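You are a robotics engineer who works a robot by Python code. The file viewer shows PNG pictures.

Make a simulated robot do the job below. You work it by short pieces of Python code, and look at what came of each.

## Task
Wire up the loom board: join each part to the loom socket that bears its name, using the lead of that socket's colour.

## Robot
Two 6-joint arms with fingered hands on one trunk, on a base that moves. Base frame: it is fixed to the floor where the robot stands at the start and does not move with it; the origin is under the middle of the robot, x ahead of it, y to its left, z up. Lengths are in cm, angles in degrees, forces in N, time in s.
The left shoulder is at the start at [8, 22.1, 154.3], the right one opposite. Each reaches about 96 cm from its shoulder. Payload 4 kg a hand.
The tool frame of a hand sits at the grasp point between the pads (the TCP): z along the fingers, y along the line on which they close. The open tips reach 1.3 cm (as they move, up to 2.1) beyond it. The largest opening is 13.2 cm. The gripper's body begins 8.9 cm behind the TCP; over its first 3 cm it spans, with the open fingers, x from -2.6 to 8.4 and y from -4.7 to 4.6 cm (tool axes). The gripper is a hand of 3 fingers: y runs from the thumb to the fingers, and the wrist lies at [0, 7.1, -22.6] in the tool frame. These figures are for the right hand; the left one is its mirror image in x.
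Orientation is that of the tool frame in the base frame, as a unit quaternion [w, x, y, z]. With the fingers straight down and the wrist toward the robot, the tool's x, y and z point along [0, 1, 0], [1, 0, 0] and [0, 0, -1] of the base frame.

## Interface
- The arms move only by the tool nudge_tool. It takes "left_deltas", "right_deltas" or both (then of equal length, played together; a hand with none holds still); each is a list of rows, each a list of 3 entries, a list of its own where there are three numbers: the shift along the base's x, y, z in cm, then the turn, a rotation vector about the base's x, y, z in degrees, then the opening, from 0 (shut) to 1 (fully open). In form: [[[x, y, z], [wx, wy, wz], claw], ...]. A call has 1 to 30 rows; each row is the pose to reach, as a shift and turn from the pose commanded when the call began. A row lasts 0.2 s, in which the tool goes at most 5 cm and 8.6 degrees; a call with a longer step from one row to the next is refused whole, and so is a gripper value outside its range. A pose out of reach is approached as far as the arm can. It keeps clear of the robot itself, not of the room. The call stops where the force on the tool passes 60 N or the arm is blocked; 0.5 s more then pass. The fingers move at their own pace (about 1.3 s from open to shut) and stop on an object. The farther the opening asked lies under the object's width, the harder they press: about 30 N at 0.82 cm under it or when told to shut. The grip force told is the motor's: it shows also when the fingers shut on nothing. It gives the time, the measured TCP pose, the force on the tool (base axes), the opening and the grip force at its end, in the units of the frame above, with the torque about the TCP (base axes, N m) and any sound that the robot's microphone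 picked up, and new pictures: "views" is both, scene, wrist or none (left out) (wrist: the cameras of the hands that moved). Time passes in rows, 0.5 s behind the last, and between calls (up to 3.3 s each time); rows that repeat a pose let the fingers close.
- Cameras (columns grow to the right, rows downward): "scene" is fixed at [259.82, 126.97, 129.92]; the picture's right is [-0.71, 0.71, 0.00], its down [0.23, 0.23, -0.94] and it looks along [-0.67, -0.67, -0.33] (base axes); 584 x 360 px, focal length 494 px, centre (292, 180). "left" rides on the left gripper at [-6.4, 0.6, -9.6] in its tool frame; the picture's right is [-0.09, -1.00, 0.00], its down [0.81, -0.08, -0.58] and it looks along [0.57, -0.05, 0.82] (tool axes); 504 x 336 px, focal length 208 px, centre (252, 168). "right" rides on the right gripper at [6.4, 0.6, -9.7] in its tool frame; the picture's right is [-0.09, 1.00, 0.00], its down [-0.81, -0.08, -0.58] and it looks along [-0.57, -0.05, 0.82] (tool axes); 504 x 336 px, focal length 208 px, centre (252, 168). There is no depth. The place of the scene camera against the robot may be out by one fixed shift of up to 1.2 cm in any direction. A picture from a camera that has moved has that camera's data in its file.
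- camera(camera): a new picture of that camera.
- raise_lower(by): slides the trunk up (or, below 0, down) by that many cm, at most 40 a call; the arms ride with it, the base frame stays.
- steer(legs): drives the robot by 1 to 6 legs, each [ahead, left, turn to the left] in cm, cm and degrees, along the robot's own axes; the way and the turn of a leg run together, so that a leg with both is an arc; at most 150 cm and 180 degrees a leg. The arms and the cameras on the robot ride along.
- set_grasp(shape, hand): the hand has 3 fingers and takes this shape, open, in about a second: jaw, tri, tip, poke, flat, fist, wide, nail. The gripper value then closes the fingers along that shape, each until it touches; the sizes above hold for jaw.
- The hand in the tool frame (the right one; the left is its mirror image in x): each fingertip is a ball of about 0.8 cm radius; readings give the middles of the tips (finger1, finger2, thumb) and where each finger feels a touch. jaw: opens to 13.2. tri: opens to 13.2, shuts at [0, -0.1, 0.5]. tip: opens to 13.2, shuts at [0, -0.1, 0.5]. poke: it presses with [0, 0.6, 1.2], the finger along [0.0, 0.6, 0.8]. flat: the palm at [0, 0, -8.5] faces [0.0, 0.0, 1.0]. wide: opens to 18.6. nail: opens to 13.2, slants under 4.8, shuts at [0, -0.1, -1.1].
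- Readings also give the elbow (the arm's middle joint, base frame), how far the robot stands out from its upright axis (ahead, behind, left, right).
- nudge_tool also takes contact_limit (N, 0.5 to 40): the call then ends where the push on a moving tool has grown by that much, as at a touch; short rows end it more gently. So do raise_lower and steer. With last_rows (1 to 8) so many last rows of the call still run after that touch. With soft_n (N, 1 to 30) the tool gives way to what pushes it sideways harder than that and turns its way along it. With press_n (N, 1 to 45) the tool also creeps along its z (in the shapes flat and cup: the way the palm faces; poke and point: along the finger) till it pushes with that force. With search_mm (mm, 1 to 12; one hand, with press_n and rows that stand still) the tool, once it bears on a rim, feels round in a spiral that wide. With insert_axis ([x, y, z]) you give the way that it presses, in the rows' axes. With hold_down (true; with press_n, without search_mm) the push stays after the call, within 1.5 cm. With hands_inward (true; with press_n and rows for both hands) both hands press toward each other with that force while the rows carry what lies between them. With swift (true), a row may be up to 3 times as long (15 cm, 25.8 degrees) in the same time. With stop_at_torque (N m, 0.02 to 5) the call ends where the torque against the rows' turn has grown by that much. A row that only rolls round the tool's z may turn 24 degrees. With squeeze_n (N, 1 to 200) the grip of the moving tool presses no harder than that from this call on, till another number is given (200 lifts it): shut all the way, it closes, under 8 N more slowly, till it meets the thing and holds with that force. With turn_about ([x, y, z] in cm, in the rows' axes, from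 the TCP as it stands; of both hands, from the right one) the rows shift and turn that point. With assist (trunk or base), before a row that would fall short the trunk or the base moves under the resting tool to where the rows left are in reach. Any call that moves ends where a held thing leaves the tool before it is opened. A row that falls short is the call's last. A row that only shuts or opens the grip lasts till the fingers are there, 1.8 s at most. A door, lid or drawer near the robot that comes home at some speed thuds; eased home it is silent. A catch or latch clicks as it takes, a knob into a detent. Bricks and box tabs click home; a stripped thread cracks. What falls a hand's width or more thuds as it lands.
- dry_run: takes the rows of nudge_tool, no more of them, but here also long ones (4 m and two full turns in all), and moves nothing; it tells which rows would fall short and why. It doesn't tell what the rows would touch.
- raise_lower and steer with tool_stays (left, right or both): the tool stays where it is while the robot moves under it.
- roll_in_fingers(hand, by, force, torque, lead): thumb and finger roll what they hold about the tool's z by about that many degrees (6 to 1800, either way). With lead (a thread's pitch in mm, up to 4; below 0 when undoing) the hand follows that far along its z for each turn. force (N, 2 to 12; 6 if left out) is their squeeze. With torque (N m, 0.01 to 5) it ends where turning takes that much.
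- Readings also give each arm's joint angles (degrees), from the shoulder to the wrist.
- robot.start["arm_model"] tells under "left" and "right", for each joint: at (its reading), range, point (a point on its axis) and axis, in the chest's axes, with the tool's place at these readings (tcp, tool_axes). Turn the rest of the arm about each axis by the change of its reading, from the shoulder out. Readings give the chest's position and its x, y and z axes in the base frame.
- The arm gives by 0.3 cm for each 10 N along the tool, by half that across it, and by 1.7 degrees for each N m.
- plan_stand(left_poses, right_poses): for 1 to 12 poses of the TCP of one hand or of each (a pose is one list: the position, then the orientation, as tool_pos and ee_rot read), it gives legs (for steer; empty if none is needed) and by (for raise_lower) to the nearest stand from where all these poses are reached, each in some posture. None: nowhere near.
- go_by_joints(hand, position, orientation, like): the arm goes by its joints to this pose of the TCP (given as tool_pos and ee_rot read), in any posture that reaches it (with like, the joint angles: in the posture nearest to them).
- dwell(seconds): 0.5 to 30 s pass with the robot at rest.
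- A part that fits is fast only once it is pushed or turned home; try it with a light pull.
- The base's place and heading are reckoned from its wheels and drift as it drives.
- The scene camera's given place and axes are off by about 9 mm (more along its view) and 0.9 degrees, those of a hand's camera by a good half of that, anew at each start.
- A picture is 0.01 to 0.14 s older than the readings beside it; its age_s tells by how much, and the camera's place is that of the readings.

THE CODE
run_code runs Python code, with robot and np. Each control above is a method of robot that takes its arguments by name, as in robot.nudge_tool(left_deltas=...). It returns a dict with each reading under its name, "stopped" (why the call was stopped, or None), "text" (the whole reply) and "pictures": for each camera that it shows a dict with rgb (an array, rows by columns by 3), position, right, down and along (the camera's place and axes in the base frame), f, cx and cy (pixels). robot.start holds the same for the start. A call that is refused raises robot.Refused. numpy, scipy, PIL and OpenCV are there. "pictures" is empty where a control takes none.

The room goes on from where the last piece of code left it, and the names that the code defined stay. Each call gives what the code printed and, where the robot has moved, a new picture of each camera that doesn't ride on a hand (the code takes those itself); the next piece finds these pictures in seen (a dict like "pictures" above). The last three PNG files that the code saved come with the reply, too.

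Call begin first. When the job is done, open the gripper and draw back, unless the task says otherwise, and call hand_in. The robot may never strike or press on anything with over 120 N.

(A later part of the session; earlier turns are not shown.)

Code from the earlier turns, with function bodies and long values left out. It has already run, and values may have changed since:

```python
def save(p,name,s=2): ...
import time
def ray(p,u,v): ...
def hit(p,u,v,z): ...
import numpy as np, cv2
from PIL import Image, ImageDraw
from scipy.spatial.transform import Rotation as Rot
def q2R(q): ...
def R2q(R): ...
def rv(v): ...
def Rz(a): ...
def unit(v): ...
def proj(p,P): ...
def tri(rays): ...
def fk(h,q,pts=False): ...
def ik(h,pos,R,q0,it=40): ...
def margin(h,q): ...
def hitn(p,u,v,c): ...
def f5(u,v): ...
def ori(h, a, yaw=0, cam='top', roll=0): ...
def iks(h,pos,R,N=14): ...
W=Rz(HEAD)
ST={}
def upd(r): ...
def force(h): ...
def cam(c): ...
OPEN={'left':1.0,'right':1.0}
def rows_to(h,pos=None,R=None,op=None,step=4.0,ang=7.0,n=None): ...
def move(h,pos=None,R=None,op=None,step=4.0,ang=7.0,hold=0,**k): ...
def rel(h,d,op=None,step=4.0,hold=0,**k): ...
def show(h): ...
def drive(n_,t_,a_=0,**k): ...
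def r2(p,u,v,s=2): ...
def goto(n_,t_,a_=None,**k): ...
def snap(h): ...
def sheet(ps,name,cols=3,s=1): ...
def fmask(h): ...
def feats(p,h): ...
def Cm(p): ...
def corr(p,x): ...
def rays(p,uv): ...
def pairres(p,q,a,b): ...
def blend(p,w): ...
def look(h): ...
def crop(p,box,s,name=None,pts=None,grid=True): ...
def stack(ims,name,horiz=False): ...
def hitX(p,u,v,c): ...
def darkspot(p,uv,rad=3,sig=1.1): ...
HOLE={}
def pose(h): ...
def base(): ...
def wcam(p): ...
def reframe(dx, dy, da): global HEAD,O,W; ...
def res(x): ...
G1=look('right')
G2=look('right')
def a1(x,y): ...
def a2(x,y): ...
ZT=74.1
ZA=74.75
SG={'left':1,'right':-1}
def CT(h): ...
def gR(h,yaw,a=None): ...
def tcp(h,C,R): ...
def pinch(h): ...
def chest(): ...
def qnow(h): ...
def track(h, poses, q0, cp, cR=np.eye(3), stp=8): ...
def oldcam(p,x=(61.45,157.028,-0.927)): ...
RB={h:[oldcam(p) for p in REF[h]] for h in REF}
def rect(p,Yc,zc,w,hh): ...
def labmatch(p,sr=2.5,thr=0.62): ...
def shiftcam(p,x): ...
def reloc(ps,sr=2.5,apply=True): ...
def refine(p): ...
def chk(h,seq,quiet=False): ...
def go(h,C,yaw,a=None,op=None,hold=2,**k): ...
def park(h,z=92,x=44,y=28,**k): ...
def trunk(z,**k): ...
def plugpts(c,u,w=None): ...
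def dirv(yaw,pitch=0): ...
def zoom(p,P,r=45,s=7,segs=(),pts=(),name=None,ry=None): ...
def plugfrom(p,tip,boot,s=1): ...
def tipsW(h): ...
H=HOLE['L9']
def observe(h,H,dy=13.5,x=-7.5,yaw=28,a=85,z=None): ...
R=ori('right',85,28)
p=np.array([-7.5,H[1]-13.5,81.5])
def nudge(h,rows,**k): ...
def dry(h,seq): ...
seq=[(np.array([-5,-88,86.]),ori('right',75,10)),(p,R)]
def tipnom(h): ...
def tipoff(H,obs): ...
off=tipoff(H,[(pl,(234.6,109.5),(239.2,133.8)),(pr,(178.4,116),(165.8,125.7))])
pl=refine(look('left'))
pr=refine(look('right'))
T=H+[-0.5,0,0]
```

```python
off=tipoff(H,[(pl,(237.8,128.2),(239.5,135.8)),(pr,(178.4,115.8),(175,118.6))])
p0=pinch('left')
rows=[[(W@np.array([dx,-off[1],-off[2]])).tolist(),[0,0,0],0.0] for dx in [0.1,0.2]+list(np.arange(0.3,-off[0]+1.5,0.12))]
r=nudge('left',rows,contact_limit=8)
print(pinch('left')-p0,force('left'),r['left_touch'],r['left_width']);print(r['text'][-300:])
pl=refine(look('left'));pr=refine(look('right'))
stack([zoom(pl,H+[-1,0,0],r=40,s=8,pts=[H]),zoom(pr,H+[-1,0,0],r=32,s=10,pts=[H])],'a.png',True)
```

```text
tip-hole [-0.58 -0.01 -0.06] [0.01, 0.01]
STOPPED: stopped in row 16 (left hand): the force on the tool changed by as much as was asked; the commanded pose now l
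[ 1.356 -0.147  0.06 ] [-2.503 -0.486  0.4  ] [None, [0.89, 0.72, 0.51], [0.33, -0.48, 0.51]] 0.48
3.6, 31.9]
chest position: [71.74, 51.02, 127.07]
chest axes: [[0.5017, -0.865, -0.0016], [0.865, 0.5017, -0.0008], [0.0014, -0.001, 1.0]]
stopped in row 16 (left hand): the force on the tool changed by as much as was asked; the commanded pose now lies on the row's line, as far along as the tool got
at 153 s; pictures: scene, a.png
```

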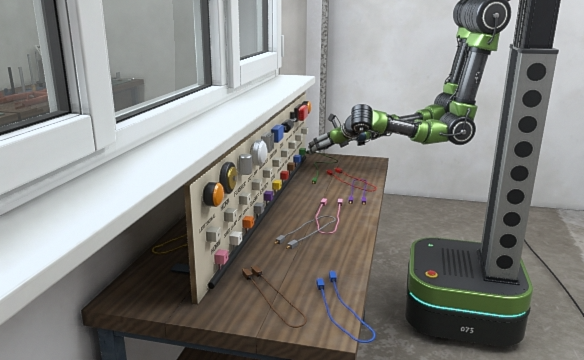

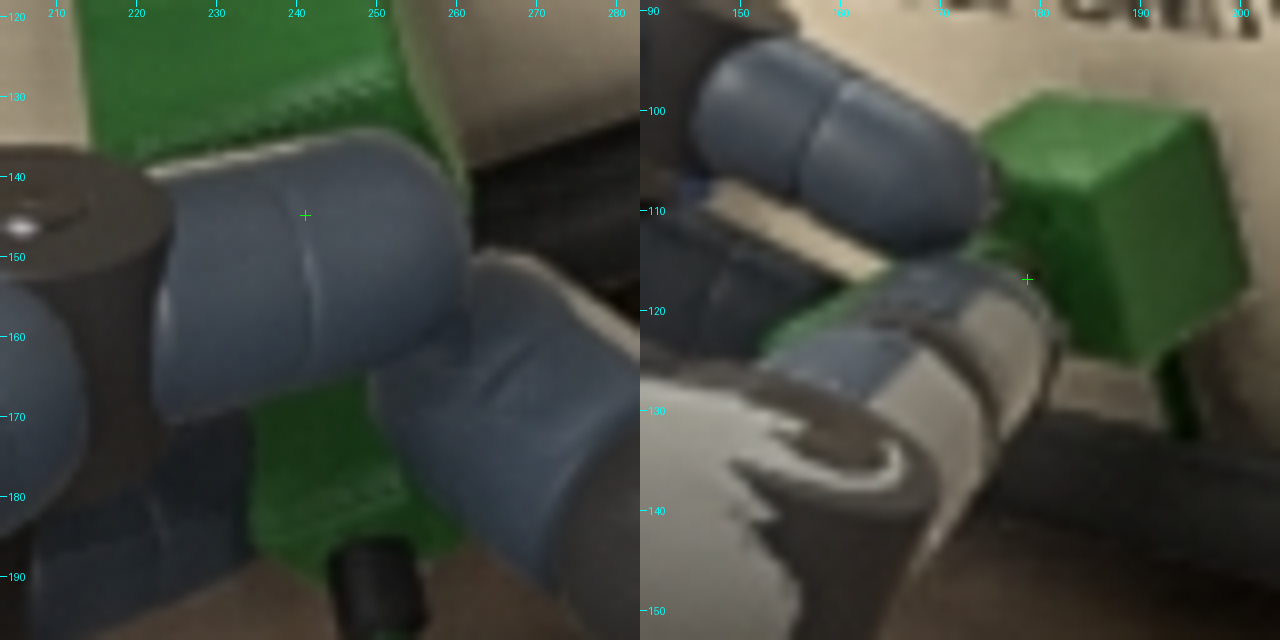

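```python
r=rel('left',[0.9,0,0],step=0.08,contact_limit=16)
print(pinch('left')-p0,pinch('left'),force('left'),r['left_touch'],r['left_width']);print(r['text'][-300:]);print([k for k in r])
pl=refine(look('left'));pr=refine(look('right'))
sg=plugpts(H+[-1.3,0,0],dirv(0))
stack([zoom(pl,H+[-1,0,0],r=40,s=8,segs=sg),zoom(pr,H+[-1,0,0],r=32,s=10,segs=sg)],'a.png',True)
```

```text
! heard: snap
[ 1.751 -0.069 -0.001] [ -1.513 -41.392  79.341] [-9.741 -0.124  1.2  ] [None, [0.88, 0.7, 0.41], [0.34, -0.51, 0.37]] 0.5
out the tool's z of: [210.0, -120.0]
trunk travel left (down, up): [-52.4, 31.6]
robot x, y, heading: [71.71, 51.2, -60.1]
stands out: [65.4, 29.0, 43.6, 31.9]
chest position: [71.66, 51.08, 127.07]
chest axes: [[0.502, -0.8649, -0.0005], [0.8649, 0.502, -0.0008], [0.0009, -0.0001, 1.0]]
heard: snap
['stopped', 'text', 't', 'left_tool_pos', 'left_ee_rot', 'left_force', 'left_wrist_torque', 'left_width', 'left_gripper_force', 'left_shape', 'left_fingertips', 'left_touch', 'left_joint angles', 'left_elbow', 'right_tool_pos', 'right_ee_rot', 'right_force', 'right_wrist_torque', 'right_width', 'right_gripper_force', 'right_shape', 'right_fingertips', 'right_joint angles', 'right_elbow', "left joints allow a turn about the tool's z of", 'trunk travel left (down, up)', 'robot x, y, heading', 'stands out', 'chest position', 'chest axes', 'heard', 'pictures']
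at 155 s; pictures: scene, a.png
```

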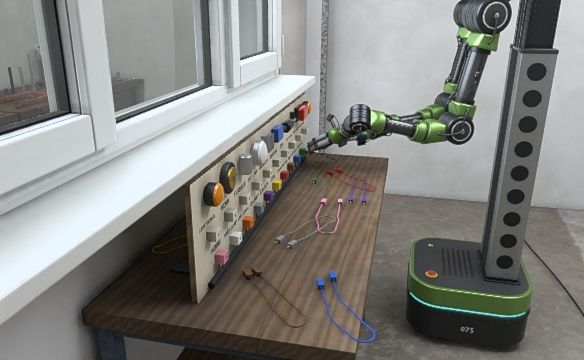

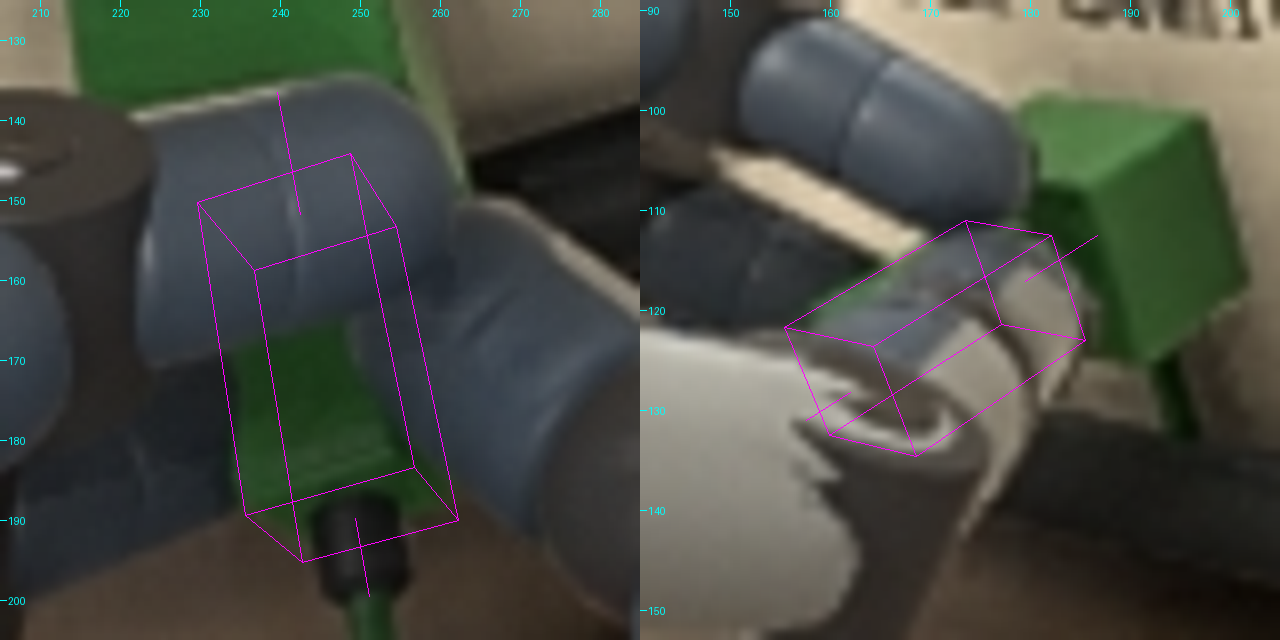

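```python
rel('left',[-0.3,0,0],step=0.15,hold=2);print(pinch('left'),force('left'))
rel('left',[-0.12,0,0],step=0.06,hold=3);print(pinch('left'),force('left'))
rel('left',[0,0,0],op=0.2,hold=3)
rel('left',[-2,0,2.5],step=1.0,hold=1)
pl=refine(look('left'));pr=refine(look('right'))
stack([zoom(pl,H+[-1,0,0],r=40,s=8),zoom(pr,H+[-1,0,0],r=32,s=10)],'a.png',True)
save(pl,'b.png')
```

```text
[ -1.551 -41.381  79.351] [-6.172 -0.974  0.8  ]
[ -1.649 -41.426  79.441] [-2.827 -1.224  0.   ]
at 160 s; pictures: scene, a.png, b.png
```

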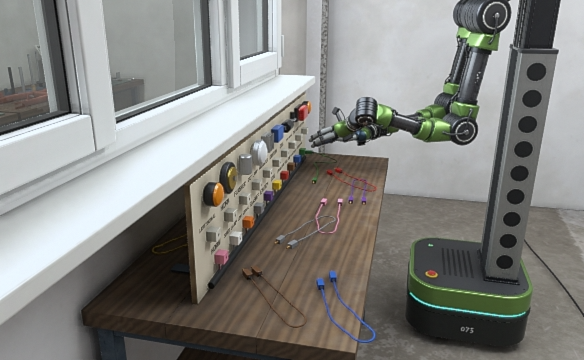

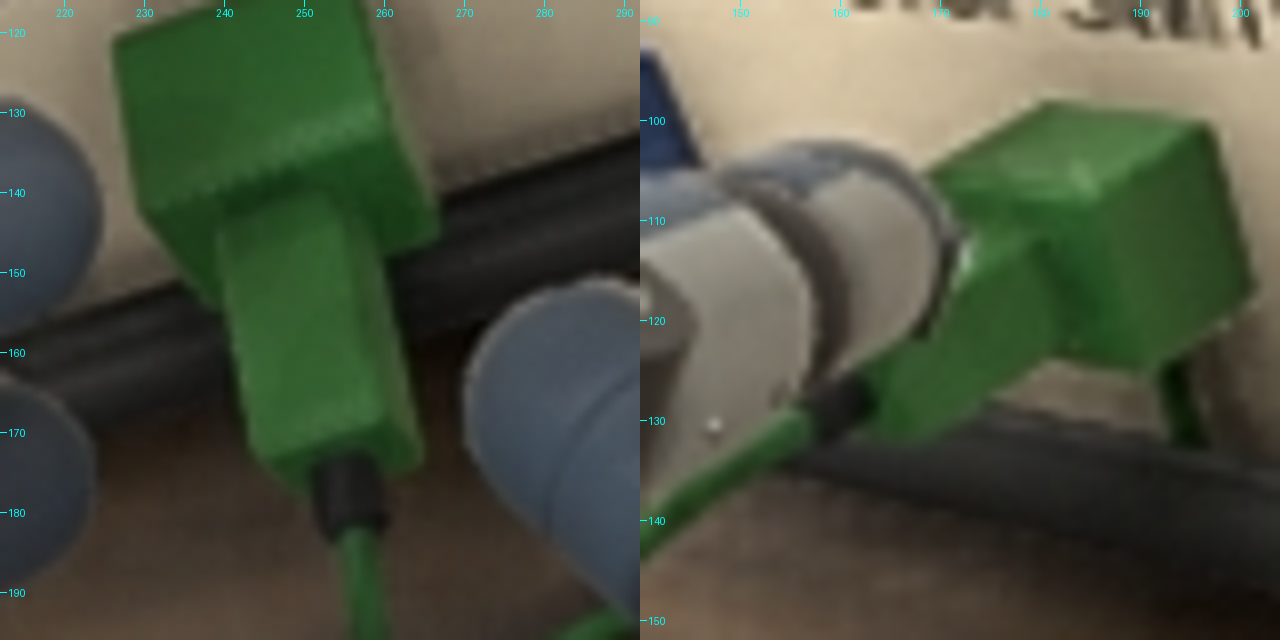

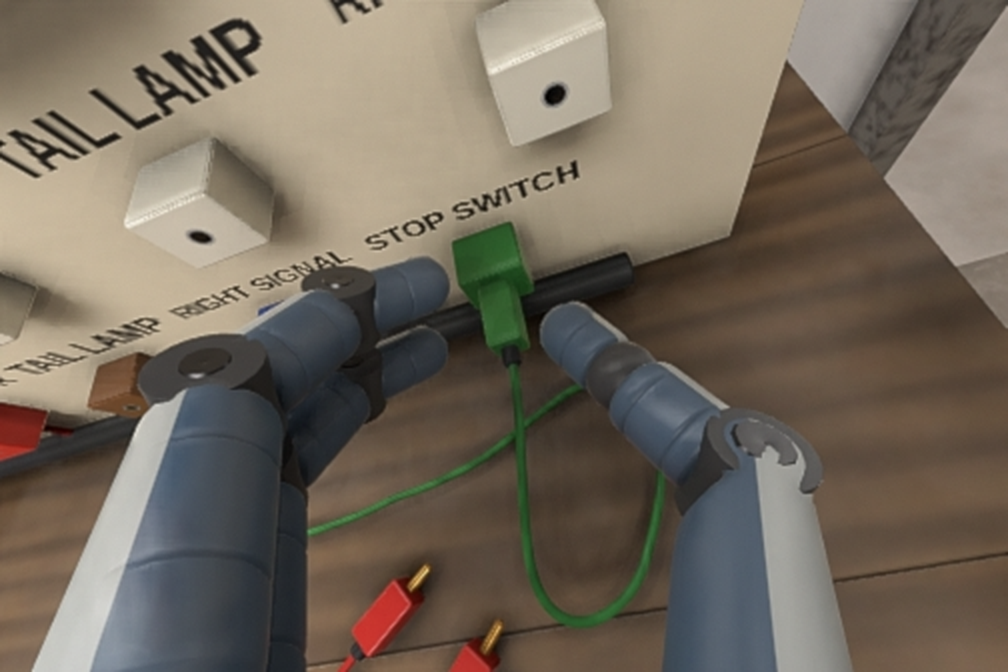

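```python
tp,tR=pose('left')
def tplane(p,u,v,x):
    o,d=ray(p,u/2,v/2);o=p['tR'].T@(o-p['tp']);d=p['tR'].T@d;return o+d*(x-o[0])/d[0]
print(ST['left_fingertips'],ST['left_width'])
for nm,uv,x in [('thumb PIP',(760,438),-1.1),('thumb DIP',(618,372),-0.4),('f1 DIP',(338,280),-2.15),('f1 PIP',(202,362),-2.3)]:
    print(nm,tplane(pl,*uv,x))
move('right',[-12,-62,84],ori('right',85,35),hold=2)
pr=look('right')
def handspheres(h,w=1.0):
    s=-SG[h]  # camera side in x
    e=w/2;L=[]
    for x,pts in [(0,[(-0.85-e,0.4,.85),(-2.5-e,-1.2,.95),(-4.3-e*0.7,-3.6,1.25),(-3.9-e*0.3,-6.5,1.15),(-3.3,-9.5,1.3)]),
                  (1.2,[(0.8+e,0.5,.85),(2.6+e,-0.6,.95),(4.0+e*0.7,-3.2,1.2),(3.8+e*0.3,-6.2,1.15),(3.3,-9.3,1.3)]),
                  (-1.2,[(0.8+e,0.5,.85),(2.6+e,-0.6,.95),(4.0+e*0.7,-3.2,1.2),(3.8+e*0.3,-6.2,1.15),(3.3,-9.3,1.3)])]:
        for a,b in zip(pts[:-1],pts[1:]):
            L.append((x,)+a);L.append((x,)+tuple((np.array(a)+b)/2))
        L.append((x,)+pts[-1])
    L+=[(0,-2,-11.3,2.8),(0,2,-11.3,2.8),(0,1,-14,3.6),(0,3.5,-18,3.8),(0,7.1,-22.6,5.2),(s*6.9,0.6,-10.4,1.9),(s*4.5,0.6,-12,1.0)]
    return np.array(L)
def drawhand(p,h,s=2,name=None):
    tp,tR=pose(h);im=crop(p,(0,0,504,336),s);d=ImageDraw.Draw(im)
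    for S_ in handspheres(h,ST[h+'_width']):
        T=tp+tR@S_[:3];v=unit(T-p['position']);e1=unit(np.cross(v,[0,0,1]));e2=np.cross(v,e1)
        c=proj(p,[T+S_[3]*(np.cos(a)*e1+np.sin(a)*e2) for a in np.linspace(0,6.28,30)])
        if (T-p['position'])@p['along']>S_[3]+1:d.line([(u*s,v_*s) for u,v_ in c],fill=(255,0,0))
    if name:im.save(name)
    return im
drawhand(pr,'left',3,'a.png');drawhand(pl,'left',2,'b.png')
```

```text
[[-1.18, 2.09, 0.57], [1.24, 2.08, 0.42], [0.03, -2.15, 0.36]] 2.68
thumb PIP [-1.1   -4.728 -4.286]
thumb DIP [-0.4   -2.84  -1.764]
f1 DIP [-2.15   3.614 -1.476]
f1 PIP [-2.3    4.589 -4.587]
at 162 s; pictures: scene, a.png, b.png
```

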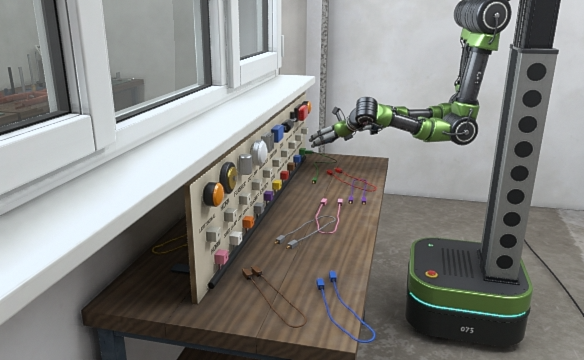

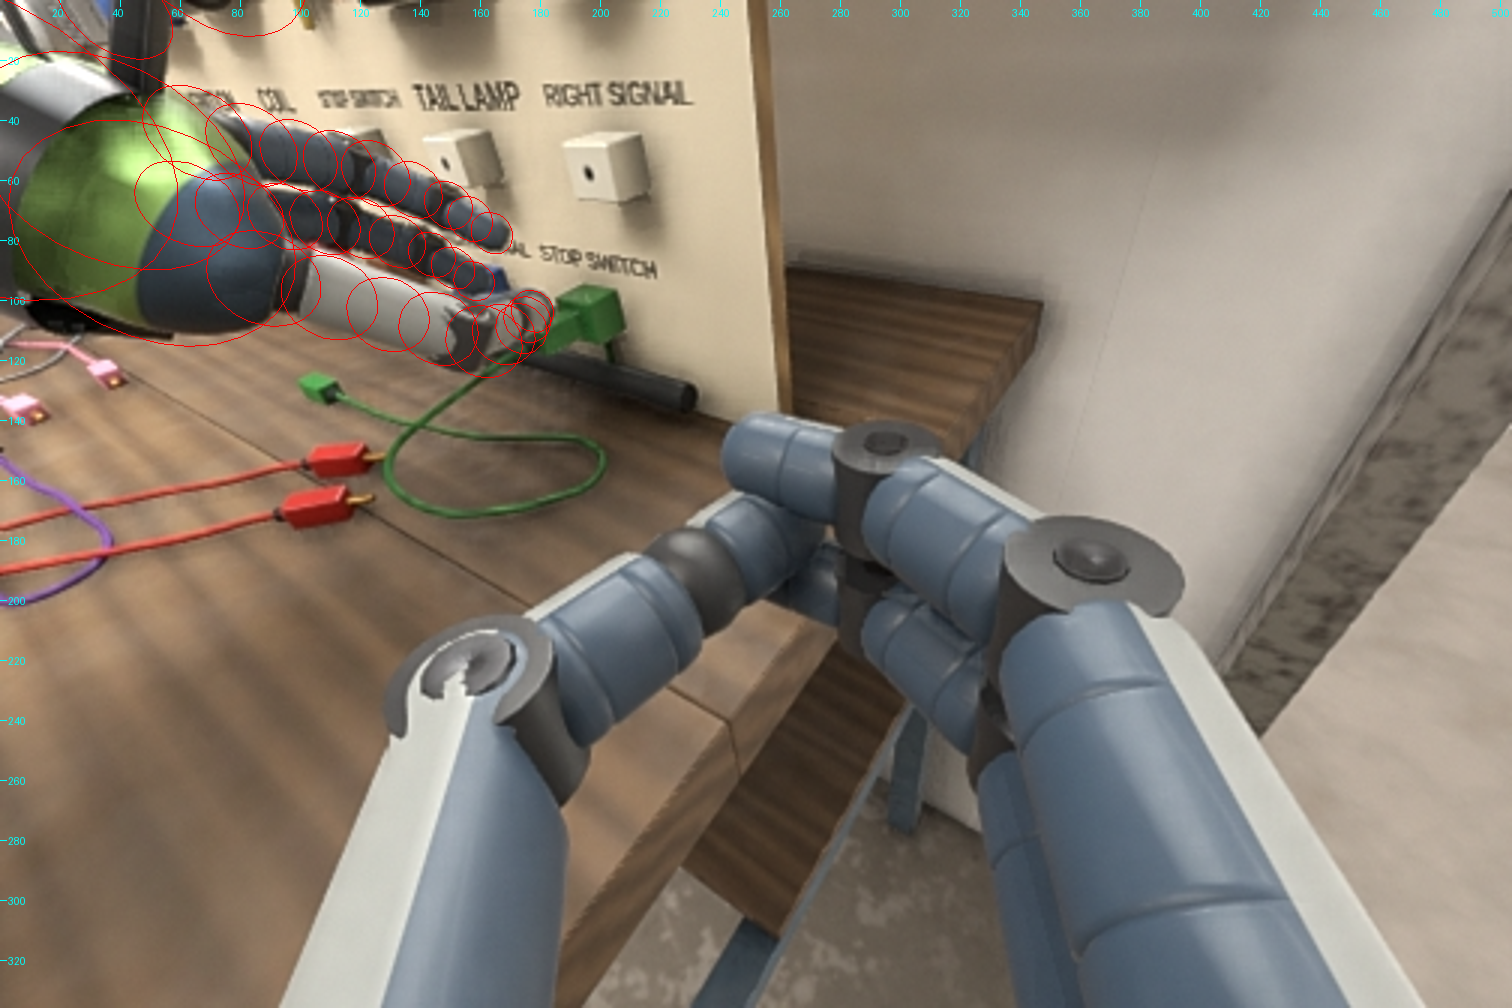

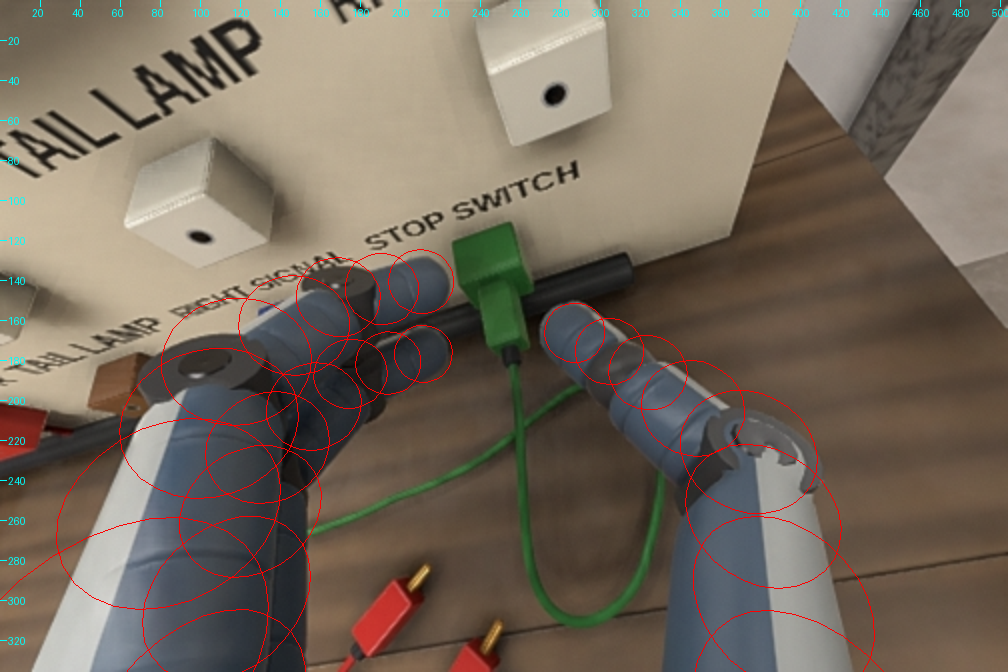

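```python
lib=r'''
def handspheres(h,w=1.0):
    s=-SG[h];e=w/2;L=[]
    for x,pts in [(0,[(-0.85-e,0.4,.85),(-1.9-e*.9,-1.7,.95),(-3.9-e*0.65,-4.3,1.25),(-3.6-e*0.3,-7,1.15),(-3.3,-9.5,1.3)]),
                  (1.2,[(0.8+e,0.5,.85),(2.4+e*.9,-1.4,.95),(3.8+e*0.65,-4.5,1.2),(3.6+e*0.3,-7,1.15),(3.3,-9.3,1.3)]),
                  (-1.2,[(0.8+e,0.5,.85),(2.4+e*.9,-1.4,.95),(3.8+e*0.65,-4.5,1.2),(3.6+e*0.3,-7,1.15),(3.3,-9.3,1.3)])]:
        for a,b in zip(pts[:-1],pts[1:]):
            L.append((x,)+a);L.append((x,)+tuple((np.array(a)+b)/2))
        L.append((x,)+pts[-1])
    L+=[(0,-2,-11.3,2.8),(0,2,-11.3,2.8),(0,1,-14,3.6),(0,3.5,-18,3.8),(0,7.1,-22.6,5.2),(s*6.9,0.6,-10.4,1.9),(s*4.5,0.6,-12,1.0)]
    return np.array(L)
DONE=set(['L9'])
def boxes(skip=()):
    B=[('table',(-29,-58,70),(21.5,58,ZT)),('board',(2.2,-52.5,74),(3.6,52.5,99)),('parts',(-2.3,-49,91.5),(2.2,49,98)),('sill',(3,-66,99.8),(22,200,102.5)),('wall',(21.3,-80,0),(40,200,250)),('loom',(0.8,-48,74.5),(2.2,48,76.3))]
    for k,P in HOLE.items():
        B.append((k,P+[0,-1.2,-1.2],P+[2.2,1.2,1.2]))
        if k in DONE: B.append(('plug'+k,P+[-3.3,-.7,-.7],P+[0,.7,.7]))
    return [b for b in B if b[0] not in skip]
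def clear(h,p,R,w=1.0,skip=(),q=None):
    S=handspheres(h,w);P=S[:,:3]@R.T+p;r=S[:,3]
    if q is not None:
        cp,cR=chest();J=fk(h,q,True)[2]@cR.T+cp
        A=np.array([J[2]+(J[4]-J[2])*t for t in np.linspace(0,1,7)]+[J[1]+(J[2]-J[1])*t for t in np.linspace(0.2,.8,4)])
        P=np.r_[P,A];r=np.r_[r,[6.5,6,5,4.5,4.5,5,5.2,5.5,5.5,5.5,5.5]]
    B=boxes(skip);lo=np.array([b[1] for b in B]);hi=np.array([b[2] for b in B])
    D=np.linalg.norm(np.maximum(np.maximum(lo[None]-P[:,None],P[:,None]-hi[None]),0),axis=2)-r[:,None]
    i,j=np.unravel_index(D.argmin(),D.shape);return round(float(D[i,j]),1),B[j][0],int(i)
def pathclear(h,seq,w=None,skip=()):
    p0,R0=pose(h);best=(99,);w=ST[h+'_width'] if w is None else w;q=qnow(h);cp,cR=chest()
    for p,R in seq:
        v=Rot.from_matrix(R@R0.T).as_rotvec();n=max(2,int(np.linalg.norm(p-p0)/2.5),int(np.degrees(np.linalg.norm(v))/6))
        for t in np.linspace(0,1,n+1)[1:]:
            pp,RR=p0+(p-p0)*t,Rot.from_rotvec(v*t).as_matrix()@R0
            q,e=ik(h,cR.T@(pp-cp),cR.T@RR,q,10)
            best=min(best,clear(h,pp,RR,w,skip,q))
        p0,R0=p,R
    return best
def mv(h,seq,op=None,hold=2,minc=0.3,skip=(),**k):
    seq=[(np.array(p,float),R) for p,R in seq]
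    w=max(ST[h+'_width'],13.2*(OPEN[h] if op is None else op))
    c=pathclear(h,seq,w,skip)
    assert c[0]>=minc,('clearance',c)
    assert dry(h,seq),'dry'
    for i,(p,R) in enumerate(seq):
        r=move(h,p,R,op,hold=hold if i==len(seq)-1 else 0,**k)
        assert not r['stopped'] and 'out of reach' not in r['text'],'move cut short'
    return r
def G(h,C,yaw,a=None):
    R=gR(h,yaw,a);return tcp(h,C,R),R
def edgesamples(p,c,u,w=None):
    u=unit(u);w=np.array([0,0,1.]) if w is None else w;v=unit(np.cross(w,u));w=np.cross(u,v)
    B=np.array([c+a*1.28*u+b*.6*v+d*.6*w for a in(-1,1) for b in(-1,1) for d in(-1,1)])
    Q=proj(p,B).astype(np.float32);hull=cv2.convexHull(Q)[:,0].astype(float);P=[];N=[]
    for a,b in zip(hull,np.roll(hull,-1,0)):
        L=np.linalg.norm(b-a)
        if L<1: continue
        n=np.array([b[1]-a[1],a[0]-b[0]])/L
        for t in np.linspace(.1,.9,6):P.append(a+(b-a)*t);N.append(n*L/6)
    side=unit(np.cross(u,c-p['position']))
    for s0,s1,r in[(1.6,2.45,.17),(-1.85,-1.5,.3)]:
        for sg in(-1,1):
            a,b=proj(p,[c+s0*u+sg*r*side,c+s1*u+sg*r*side]);L=np.linalg.norm(b-a)+1e-6;n=np.array([b[1]-a[1],a[0]-b[0]])/L
            for t in np.linspace(0,1,4):P.append(a+(b-a)*t);N.append(n*L/4)
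    for s,r in[(2.52,.17)]:
        a,b=proj(p,[c+s*u+r*side,c+s*u-r*side]);L=np.linalg.norm(b-a);P.append((a+b)/2);N.append(np.array([b[1]-a[1],a[0]-b[0]])*2)
    return np.array(P),np.array(N)
def fitplug(p,c,yaw,rad=0.5,arad=8):
    lab=cv2.cvtColor(p['rgb'].astype(np.float32)/255,cv2.COLOR_RGB2Lab);lab[...,0]*=0.8;lab=cv2.GaussianBlur(lab,(0,0),0.8)
    gx=cv2.Sobel(lab,cv2.CV_32F,1,0)/8;gy=cv2.Sobel(lab,cv2.CV_32F,0,1)/8
    def sc(x):
        P,N=edgesamples(p,np.array([x[0],x[1],ZA]),dirv(x[2]*20));P=(P-0.5).astype(np.float32)
        X=cv2.remap(gx,P[:,:1],P[:,1:],cv2.INTER_LINEAR)[:,0];Y=cv2.remap(gy,P[:,:1],P[:,1:],cv2.INTER_LINEAR)[:,0]
        L=np.linalg.norm(N,axis=1);g=np.linalg.norm(X*(N[:,:1]/L[:,None])+Y*(N[:,1:]/L[:,None]),axis=1)
        return -(np.sqrt(g)*L).sum()/L.sum()
    from scipy.optimize import minimize
    gs=np.arange(-rad,rad+.01,0.125);cand=sorted([(sc(x),tuple(x)) for x in[np.array([c[0]+a,c[1]+b,(yaw+d)/20]) for a in gs for b in gs for d in np.linspace(-arad,arad,1+2*int(np.ceil(arad/6)))]])[:4]
    best=min([minimize(sc,x,method='Nelder-Mead',options=dict(xatol=.01,fatol=.001,initial_simplex=np.array(x)+np.r_[np.zeros((1,3)),np.eye(3)*.1])) for _,x in cand],key=lambda s:s.fun)
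    c2=np.array([best.x[0],best.x[1],ZA]);y2=best.x[2]*20
    print('fit',c2[:2].round(2),round(y2,1),'moved',(c2-c)[:2].round(2),round(y2-yaw,1),'score',round(-best.fun,2));return c2,y2
'''
open('lib7.py','w').write(lib); exec(lib)
t0=time.time();fitplug(G1,np.array([-10.4,-19.2,ZA]),100);fitplug(G2,np.array([-10.4,-19.2,ZA]),100);print(time.time()-t0)
print(clear('left',*G('left',[-6.3,-18.9,74.95],105),1.5,('table',)))
mv('right',[(np.array([-12,-80,90.]),gR('right',0))])
mv('left',[G('left',[-12,-41,88],0),(np.array([-17,-26,84.]),ori('left',40,0))],op=1.0)
p=look('left');save(p,'a.png',3)
```

```text
fit [-10.07 -19.42] 104.9 moved [ 0.33 -0.22] 4.9 score 3.17
fit [-10.11 -19.34] 104.4 moved [ 0.29 -0.14] 4.4 score 2.92
2.7420339584350586
(-0.1, 'L7', 6)
at 167 s; pictures: scene, a.png
```

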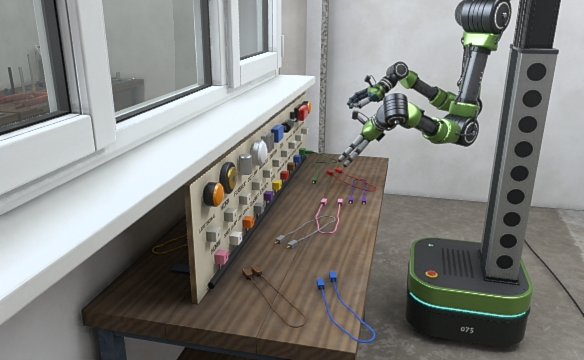

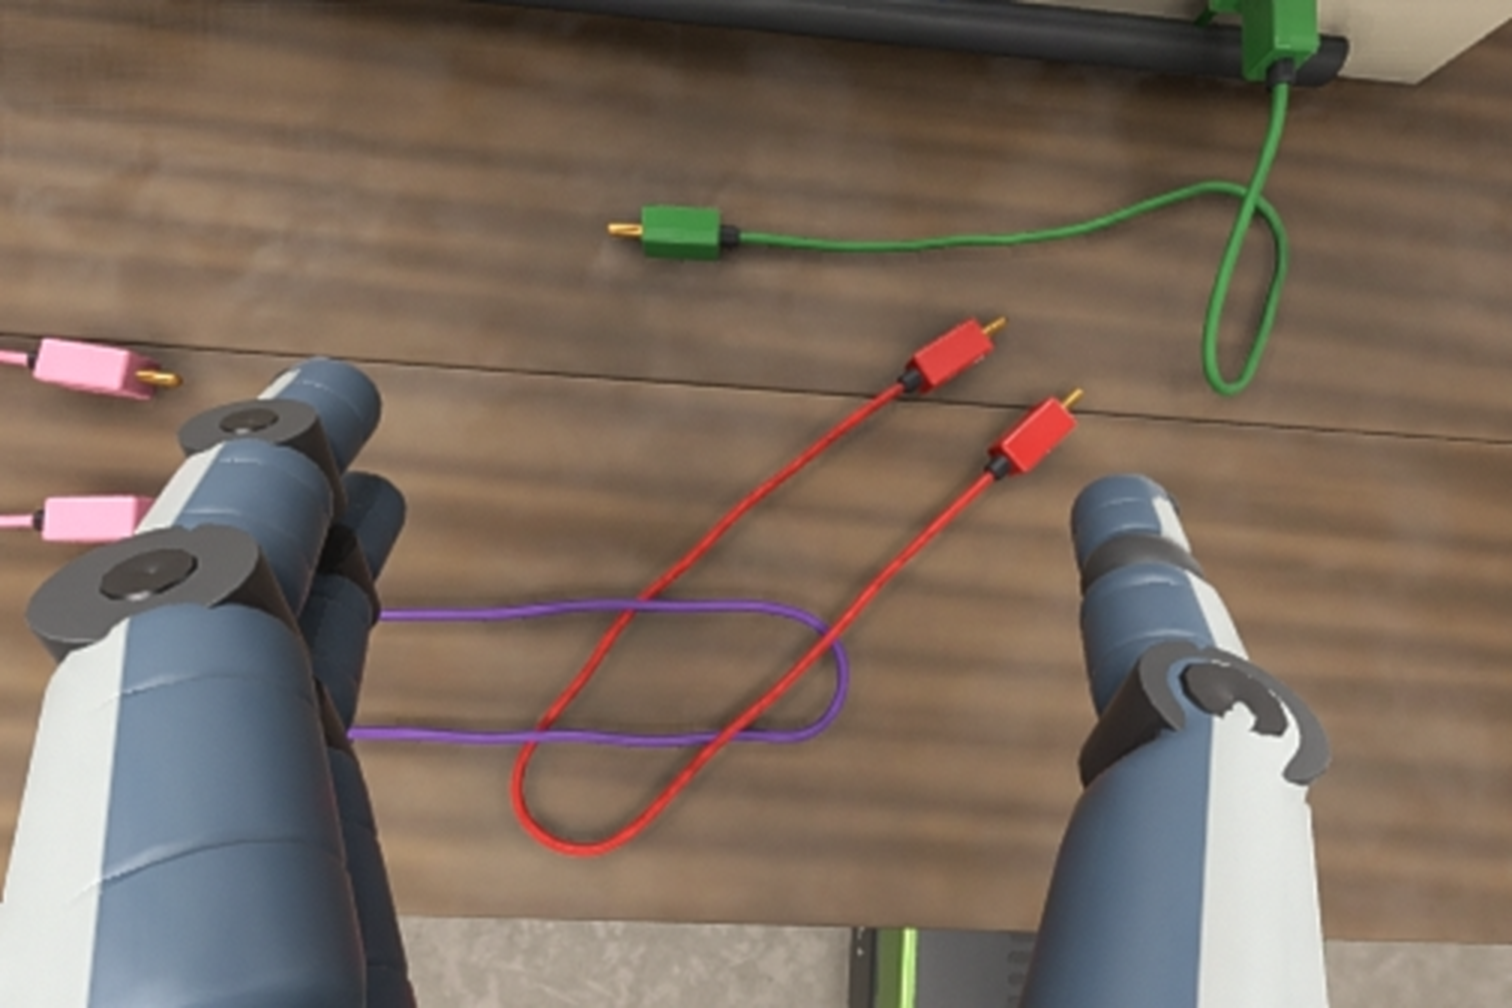

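```python
lib=r'''
def ready(h):
    if ST[h+'_shape']!='tip':
        upd(robot.set_grasp(shape='tip',hand=h));OPEN[h]=1.0
def hover(h,c,yaw,via=(),rad=0.75,arad=8,a=None):
    ready(h)
    mv(h,list(via)+[G(h,c-0.4*dirv(yaw)+[0,0,4.5],yaw,a)],op=0.3)
    p=look(h);c,yaw=fitplug(p,c,yaw,rad,arad)
    return p,c,yaw
def grab(h,c,yaw,a=None,dyaw=0,back=0.4,lift=4,refit=True):
    C=c-back*dirv(yaw);hy=yaw+dyaw
    cl=clear(h,*G(h,[C[0],C[1],74.95],hy,a),1.9,('table',));assert cl[0]>0.1,cl
    mv(h,[G(h,[C[0],C[1],ZT+2.5],hy,a)],op=0.15,hold=4,skip=('table',),minc=0.1)
    p=look(h)
    if refit: c,yaw=fitplug(p,c,yaw,0.25,4)
    z1=zoom(p,c,segs=plugpts(c,dirv(yaw)),r=45,s=5)
    C=c-back*dirv(yaw);d=C-pinch(h);d[2]=0
    rel(h,d+[0,0,75.7-pinch(h)[2]])
    n=lambda rows,**k: upd(robot.nudge_tool(**{h+'_deltas':rows},**k))
    n([[[0,0,-0.12*(i+1)],[0,0,0],0.15] for i in range(7)],contact_limit=2.5);z0=pinch(h)[2]
    rel(h,[0,0,0],op=0.102,hold=2)
    n([[[0,0,-0.08*(i+1)],[0,0,0],0.102] for i in range(7)],contact_limit=3);z1_=pinch(h)[2]
    rel(h,[0,0,0],op=0.0,hold=6,squeeze_n=15)
    r=rel(h,[0,0,lift],step=0.6,hold=1)
    print('touch z',round(z0,2),round(z1_,2),'w',r[h+'_width'],'g',r[h+'_gripper_force'],r.get(h+'_touch'),r[h+'_fingertips'])
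    p=look(h);return stack([z1,zoom(p,pinch(h),r=45,s=5)],'a.png',True)
'''
open('lib8.py','w').write(lib); exec(lib)
c,yaw=plugfrom(RB['right'][2],(1152-1008,275),(1192-1008,272))
p,c,yaw=hover('left',c,yaw,via=[G('left',[-19,-20,86],45)])
zoom(p,c,r=110,ry=90,s=4,segs=plugpts(c,dirv(yaw)),name='a.png')
```

```text
plug [-20.65  -9.3   74.75] 91.9 len 4.82
fit [-20.76  -9.27] 93.7 moved [-0.11  0.04] 1.8 score 3.32
at 172 s; pictures: scene, a.png
```

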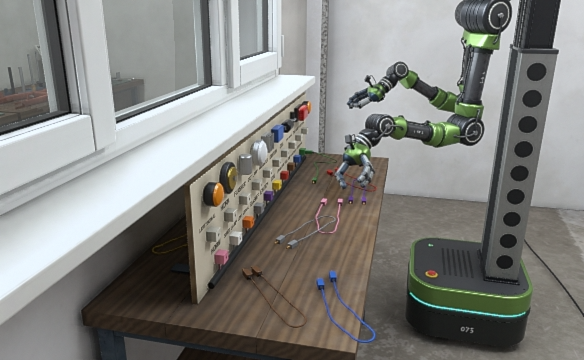

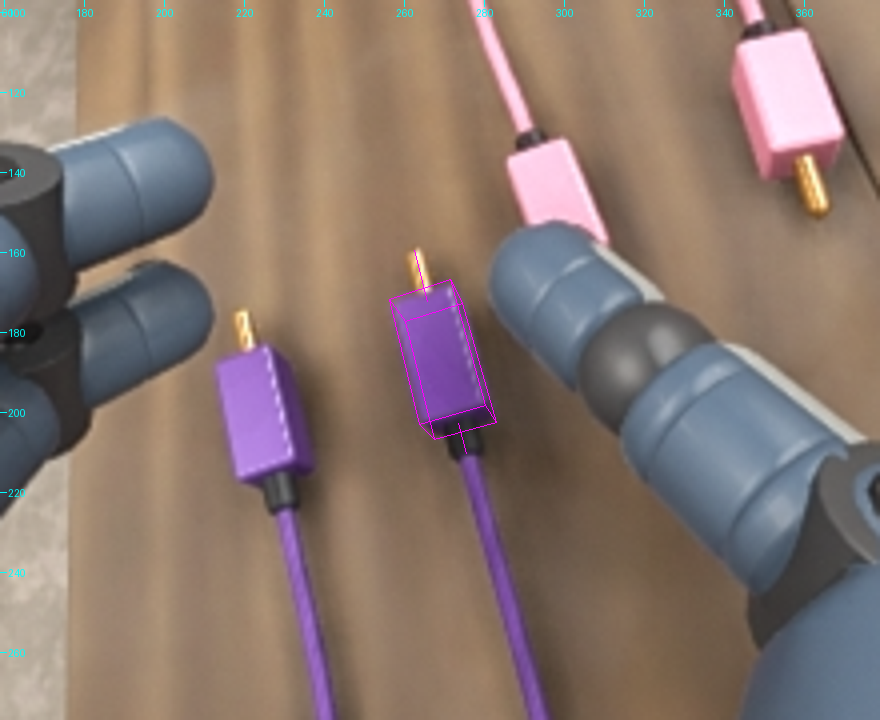

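```python
grab('left',c,yaw)
```

```text
fit [-20.63  -9.26] 94.2 moved [0.14 0.01] 0.5 score 3.09
touch z 75.1 74.98 w 0.33 g 14.8 [None, [0.88, 0.8, 0.52], [0.19, -0.3, 0.4]] [[-1.18, 0.15, 0.26], [1.2, 1.31, 0.58], [0.0, -0.82, 0.34]]
at 184 s; pictures: scene, a.png
```

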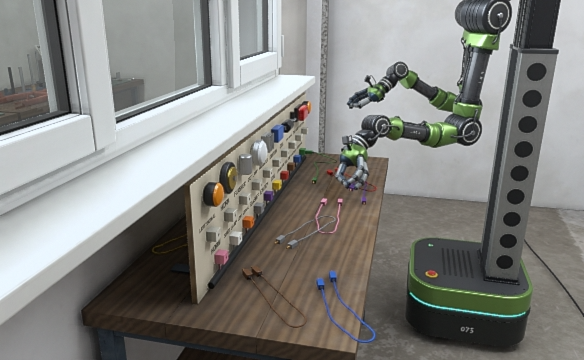

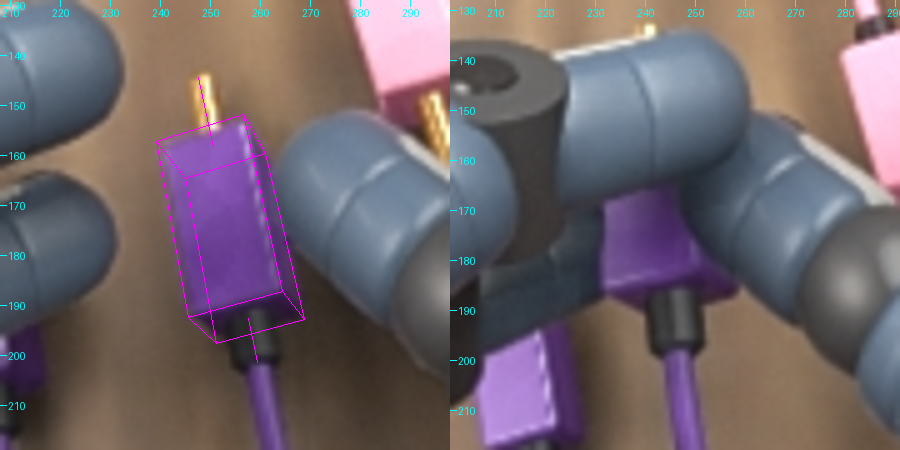

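```python
lib=r'''
OTH={'left':'right','right':'left'}
def obspose(o,H,dy=13.5,x=-7.5,yaw=28,a=85,z=None):
    z=(82.5 if H[2]<82 else 86) if z is None else z
    return np.array([x,H[1]+SG[o]*dy,z]),ori(o,a,-SG[o]*yaw)
def tipnom(h):
    p,R=pose(h);return pinch(h)+R@gR(h,0).T@np.array([2.8,0,-0.22])
VIEW={}
def views(h,key,r=30,s=9):
    H=HOLE[key];o=OTH[h];a=refine(look(h));b=refine(look(o));T=tipnom(h)
    VIEW['a'],VIEW['b']=a,b
    print('nominal tip-hole',(T-H).round(2),'pred own',proj(a,[H,T]).round(1).tolist(),'other',proj(b,[H,T]).round(1).tolist())
    for nm,p in VIEW.items():
        s_=darkspot(p,proj(p,H),3.5,2.0 if nm=='a' else 1.2);print(nm,'hole',None if s_ is None else (s_[0].round(1),round(s_[1],2)),end=' ')
        p['hole']=proj(p,H) if s_ is None else s_[0]
    print()
    return stack([zoom(a,T,r=int(r*1.5),s=6,pts=[H,T]),zoom(b,(H+T)/2,r=r,s=s,pts=[H,T])],'a.png',True)
def present(h,key,via=(),**k):
    H=HOLE[key];o=OTH[h]
    mv(h,list(via)+[G(h,H+[-7.5,0,1.5],0)],ang=6)
    mv(o,[obspose(o,H,**k)],op=0.0)
    reloc([look(h),look(o)])
    mv(h,[G(h,H+[-3.9,0,0.22],0)],step=2)
    return views(h,key)
def tipoff2(key,ta,tb,ha=None,hb=None):
    a,b=VIEW['a'],VIEW['b']
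    return tipoff(HOLE[key],[(a,a['hole'] if ha is None else ha,ta),(b,b['hole'] if hb is None else hb,tb)])
def insert(h,key,off):
    H=HOLE[key];p0=pinch(h);gap=-off[0]
    n=lambda rows,**k: upd(robot.nudge_tool(**{h+'_deltas':rows},**k))
    xs=[0.05,0.1]+list(np.arange(0.25,gap+1.25,0.13))
    r=n([[(W@np.array([dx,-off[1],-off[2]])).tolist(),[0,0,0],0.0] for dx in xs[:30]],contact_limit=7)
    dep=(pinch(h)-p0)[0]-gap;heard=r.get('heard');print('depth',round(dep,2),'F',force(h).round(1),'heard',heard,'stop',bool(r['stopped']))
    if dep<0.45 and not heard: return False
    if not heard:
        r=n([[(W@np.array([0.08*(i+1),0,0])).tolist(),[0,0,0],0.0] for i in range(11)],contact_limit=14)
        dep=(pinch(h)-p0)[0]-gap;heard=r.get('heard');print('depth',round(dep,2),'F',force(h).round(1),'heard',heard,'stop',bool(r['stopped']))
    return bool(heard)
def release(h,key):
    x0=pinch(h)[0]
    for i in range(4):
        F=force(h)[0]
        if F>1.2: break
        rel(h,[-float(np.clip((2.2-F)*0.04,0.08,0.45)),0,0],step=0.15,hold=3)
    print('pull',force(h).round(1),'moved',round(pinch(h)[0]-x0,2))
    rel(h,[0.08,0,0],op=0.2,hold=3)
    rel(h,[-2.2,0,2.8],step=1.0,hold=1)
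    DONE.add(key);H=HOLE[key]
    a=look(h);b=look(OTH[h])
    return stack([zoom(a,H+[-1.3,0,0],r=45,s=4),zoom(b,H+[-1.3,0,0],r=30,s=6)],'a.png',True)
'''
open('lib9.py','w').write(lib); exec(lib)
mv('left',[G('left',[-14,-6,85],40)],ang=6)
goto(-69,-21,0,tool_stays='left')
print(base(),pinch('left'),pinch('right'),ST['left_width'])
reloc([look('left'),look('right')])
present('left','L4')
```

```text
[-68.754 -19.26    0.363] [-13.878  -6.891  84.942] [-14.395 -27.066  89.123] 0.25
reloc 10 [ 0.08 -0.48  0.18] res 0.28; reloc 11 [-0.01 -0.07  0.06] res 0.24; 
reloc 11 [-0.06 -0.05  0.27] res 0.54; reloc 11 [0.   0.   0.01] res 0.59; 
nominal tip-hole [-1.05  0.28 -0.13] pred own [[239.3, 120.9], [238.4, 135.8]] other [[178.9, 126.4], [170.8, 131.5]]
a hole (array([239.9, 121.1]), np.float64(0.51)) b hole (array([178.9, 126.4]), np.float64(0.26))
at 204 s; pictures: scene, a.png
```

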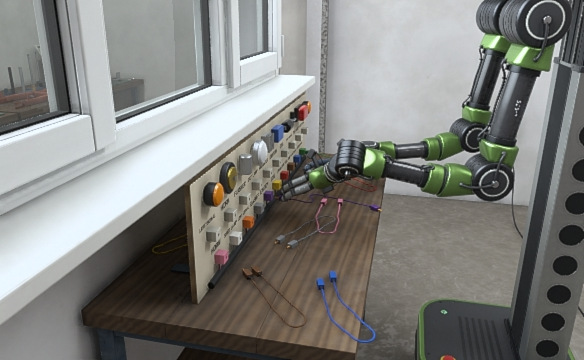

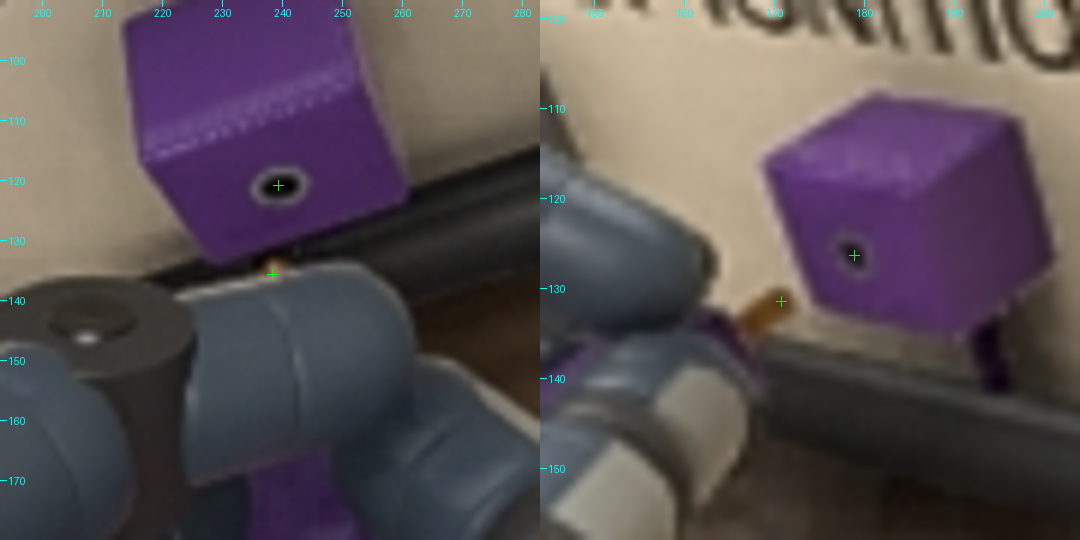

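```python
off=tipoff2('L4',(238.6,135.3),(171.2,131.3))
if insert('left','L4',off): release('left','L4')
else: views('left','L4')
```

```text
tip-hole [-0.98  0.3  -0.15] [0.0, 0.0]
depth 0.63 F [-1.7  1.1 -1. ] heard None stop True
depth 1.3 F [-8.5 -0.2  0.1] heard snap stop False
pull [ 3.2 -0.5 -1.1] moved -0.2
at 217 s; pictures: scene, a.png
```

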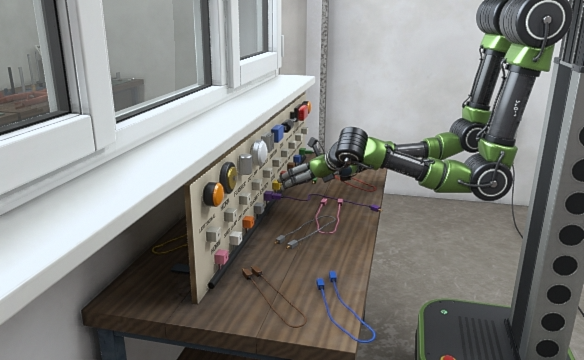

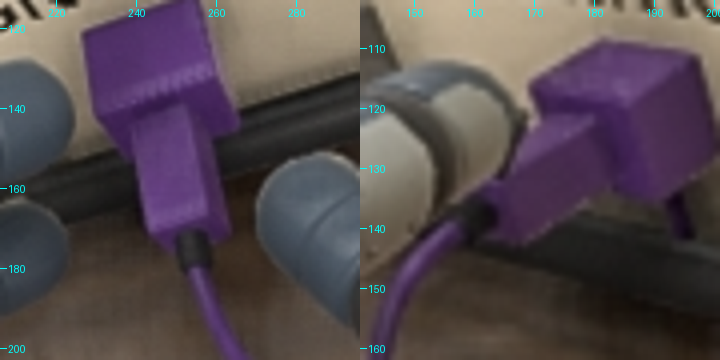

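```python
lib=r'''
def ortho(ps,y0,y1,x0=-33,x1=3,s=14,name='a.png',z=ZA):
    ys=y1-(np.arange(int((y1-y0)*s))+.5)/s;xs=x1-(np.arange(int((x1-x0)*s))+.5)/s
    Y,X=np.meshgrid(ys,xs);P=np.stack([X,Y,np.full_like(X,z)],-1)
    out=np.zeros(X.shape+(3,),np.uint8);best=np.full(X.shape,1e9)
    for p in ps:
        uv=(proj(p,P)-.5).astype(np.float32);dep=(P-p['position'])@p['along']
        m=np.full((336,504),255,np.uint8)
        S=handspheres(p['h'],p.get('w',13.2))[:27]
        for s_ in S:
            T=p['tp']+p['tR']@s_[:3];d=(T-p['position'])@p['along']
            if d>1.5: cv2.circle(m,tuple(int(v) for v in proj(p,T)),int(208*s_[3]/d*1.1),0,-1)
        ok=(cv2.remap(m,uv[...,0],uv[...,1],cv2.INTER_NEAREST)>0)&(dep>1)
        cost=np.where(ok,np.linalg.norm(P-p['position'],axis=-1),1e10)
        im=cv2.remap(p['rgb'],uv[...,0],uv[...,1],cv2.INTER_CUBIC);sel=cost<best;out[sel]=im[sel];best=np.minimum(best,cost)
    im=Image.fromarray(out);d=ImageDraw.Draw(im)
    for y in range(int(np.ceil(y0/5))*5,int(y1)+1,5):
        d.text(((y1-y)*s-6,0),str(y),fill=(0,255,255))
        for x in range(int(np.ceil(x0/5))*5,int(x1)+1,5):
            a,b=(y1-y)*s,(x1-x)*s;d.line([(a-2,b),(a+2,b)],fill=(0,255,255));d.line([(a,b-2),(a,b+2)],fill=(0,255,255))
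    for x in range(int(np.ceil(x0/5))*5,int(x1)+1,5): d.text((0,(x1-x)*s-5),str(x),fill=(0,255,255))
    im.save(name);OR.update(y1=y1,x1=x1,s=s)
OR={}
def opl(tip,boot):
    f=lambda q: np.array([OR['x1']-q[1]/OR['s'],OR['y1']-q[0]/OR['s'],ZA])
    T,B=f(tip),f(boot);u=unit(T-B);c=(T-2.5*u+B+1.9*u)/2;yaw=np.degrees(np.arctan2(u[1],u[0]))
    print('plug',c.round(2),round(yaw,1),'len',np.linalg.norm(T-B).round(2));return c,yaw
def look(h):
    p=snap(h);p['w']=ST[h+'_width'];return corr(blend(p,0.45),XC[h])
def overview(yl=None,yr=None,x=-14,z=90,a=48,first='right'):
    b=base();ps=[]
    for h in([first,OTH[first]]):
        y=(yl if h=='left' else yr);y=b[1]+SG[h]*16 if y is None else y
        p,R=pose(h);seq=[]
        if p[0]>-10: seq.append((np.array([-11,p[1],max(p[2]+3,87)]),R))
        mv(h,seq+[(np.array([x,y,z]),ori(h,a,0))],op=1.0 if p[0]<-10 else None)
        if OPEN[h]<1: rel(h,[0,0,0],op=1.0,hold=1)
    return [look('left'),look('right')]
'''
open('lib10.py','w').write(lib); exec(lib)
ps=overview(2,-28)
ortho(ps,-52,28,s=16)
```

```text
at 225 s; pictures: scene, a.png
```

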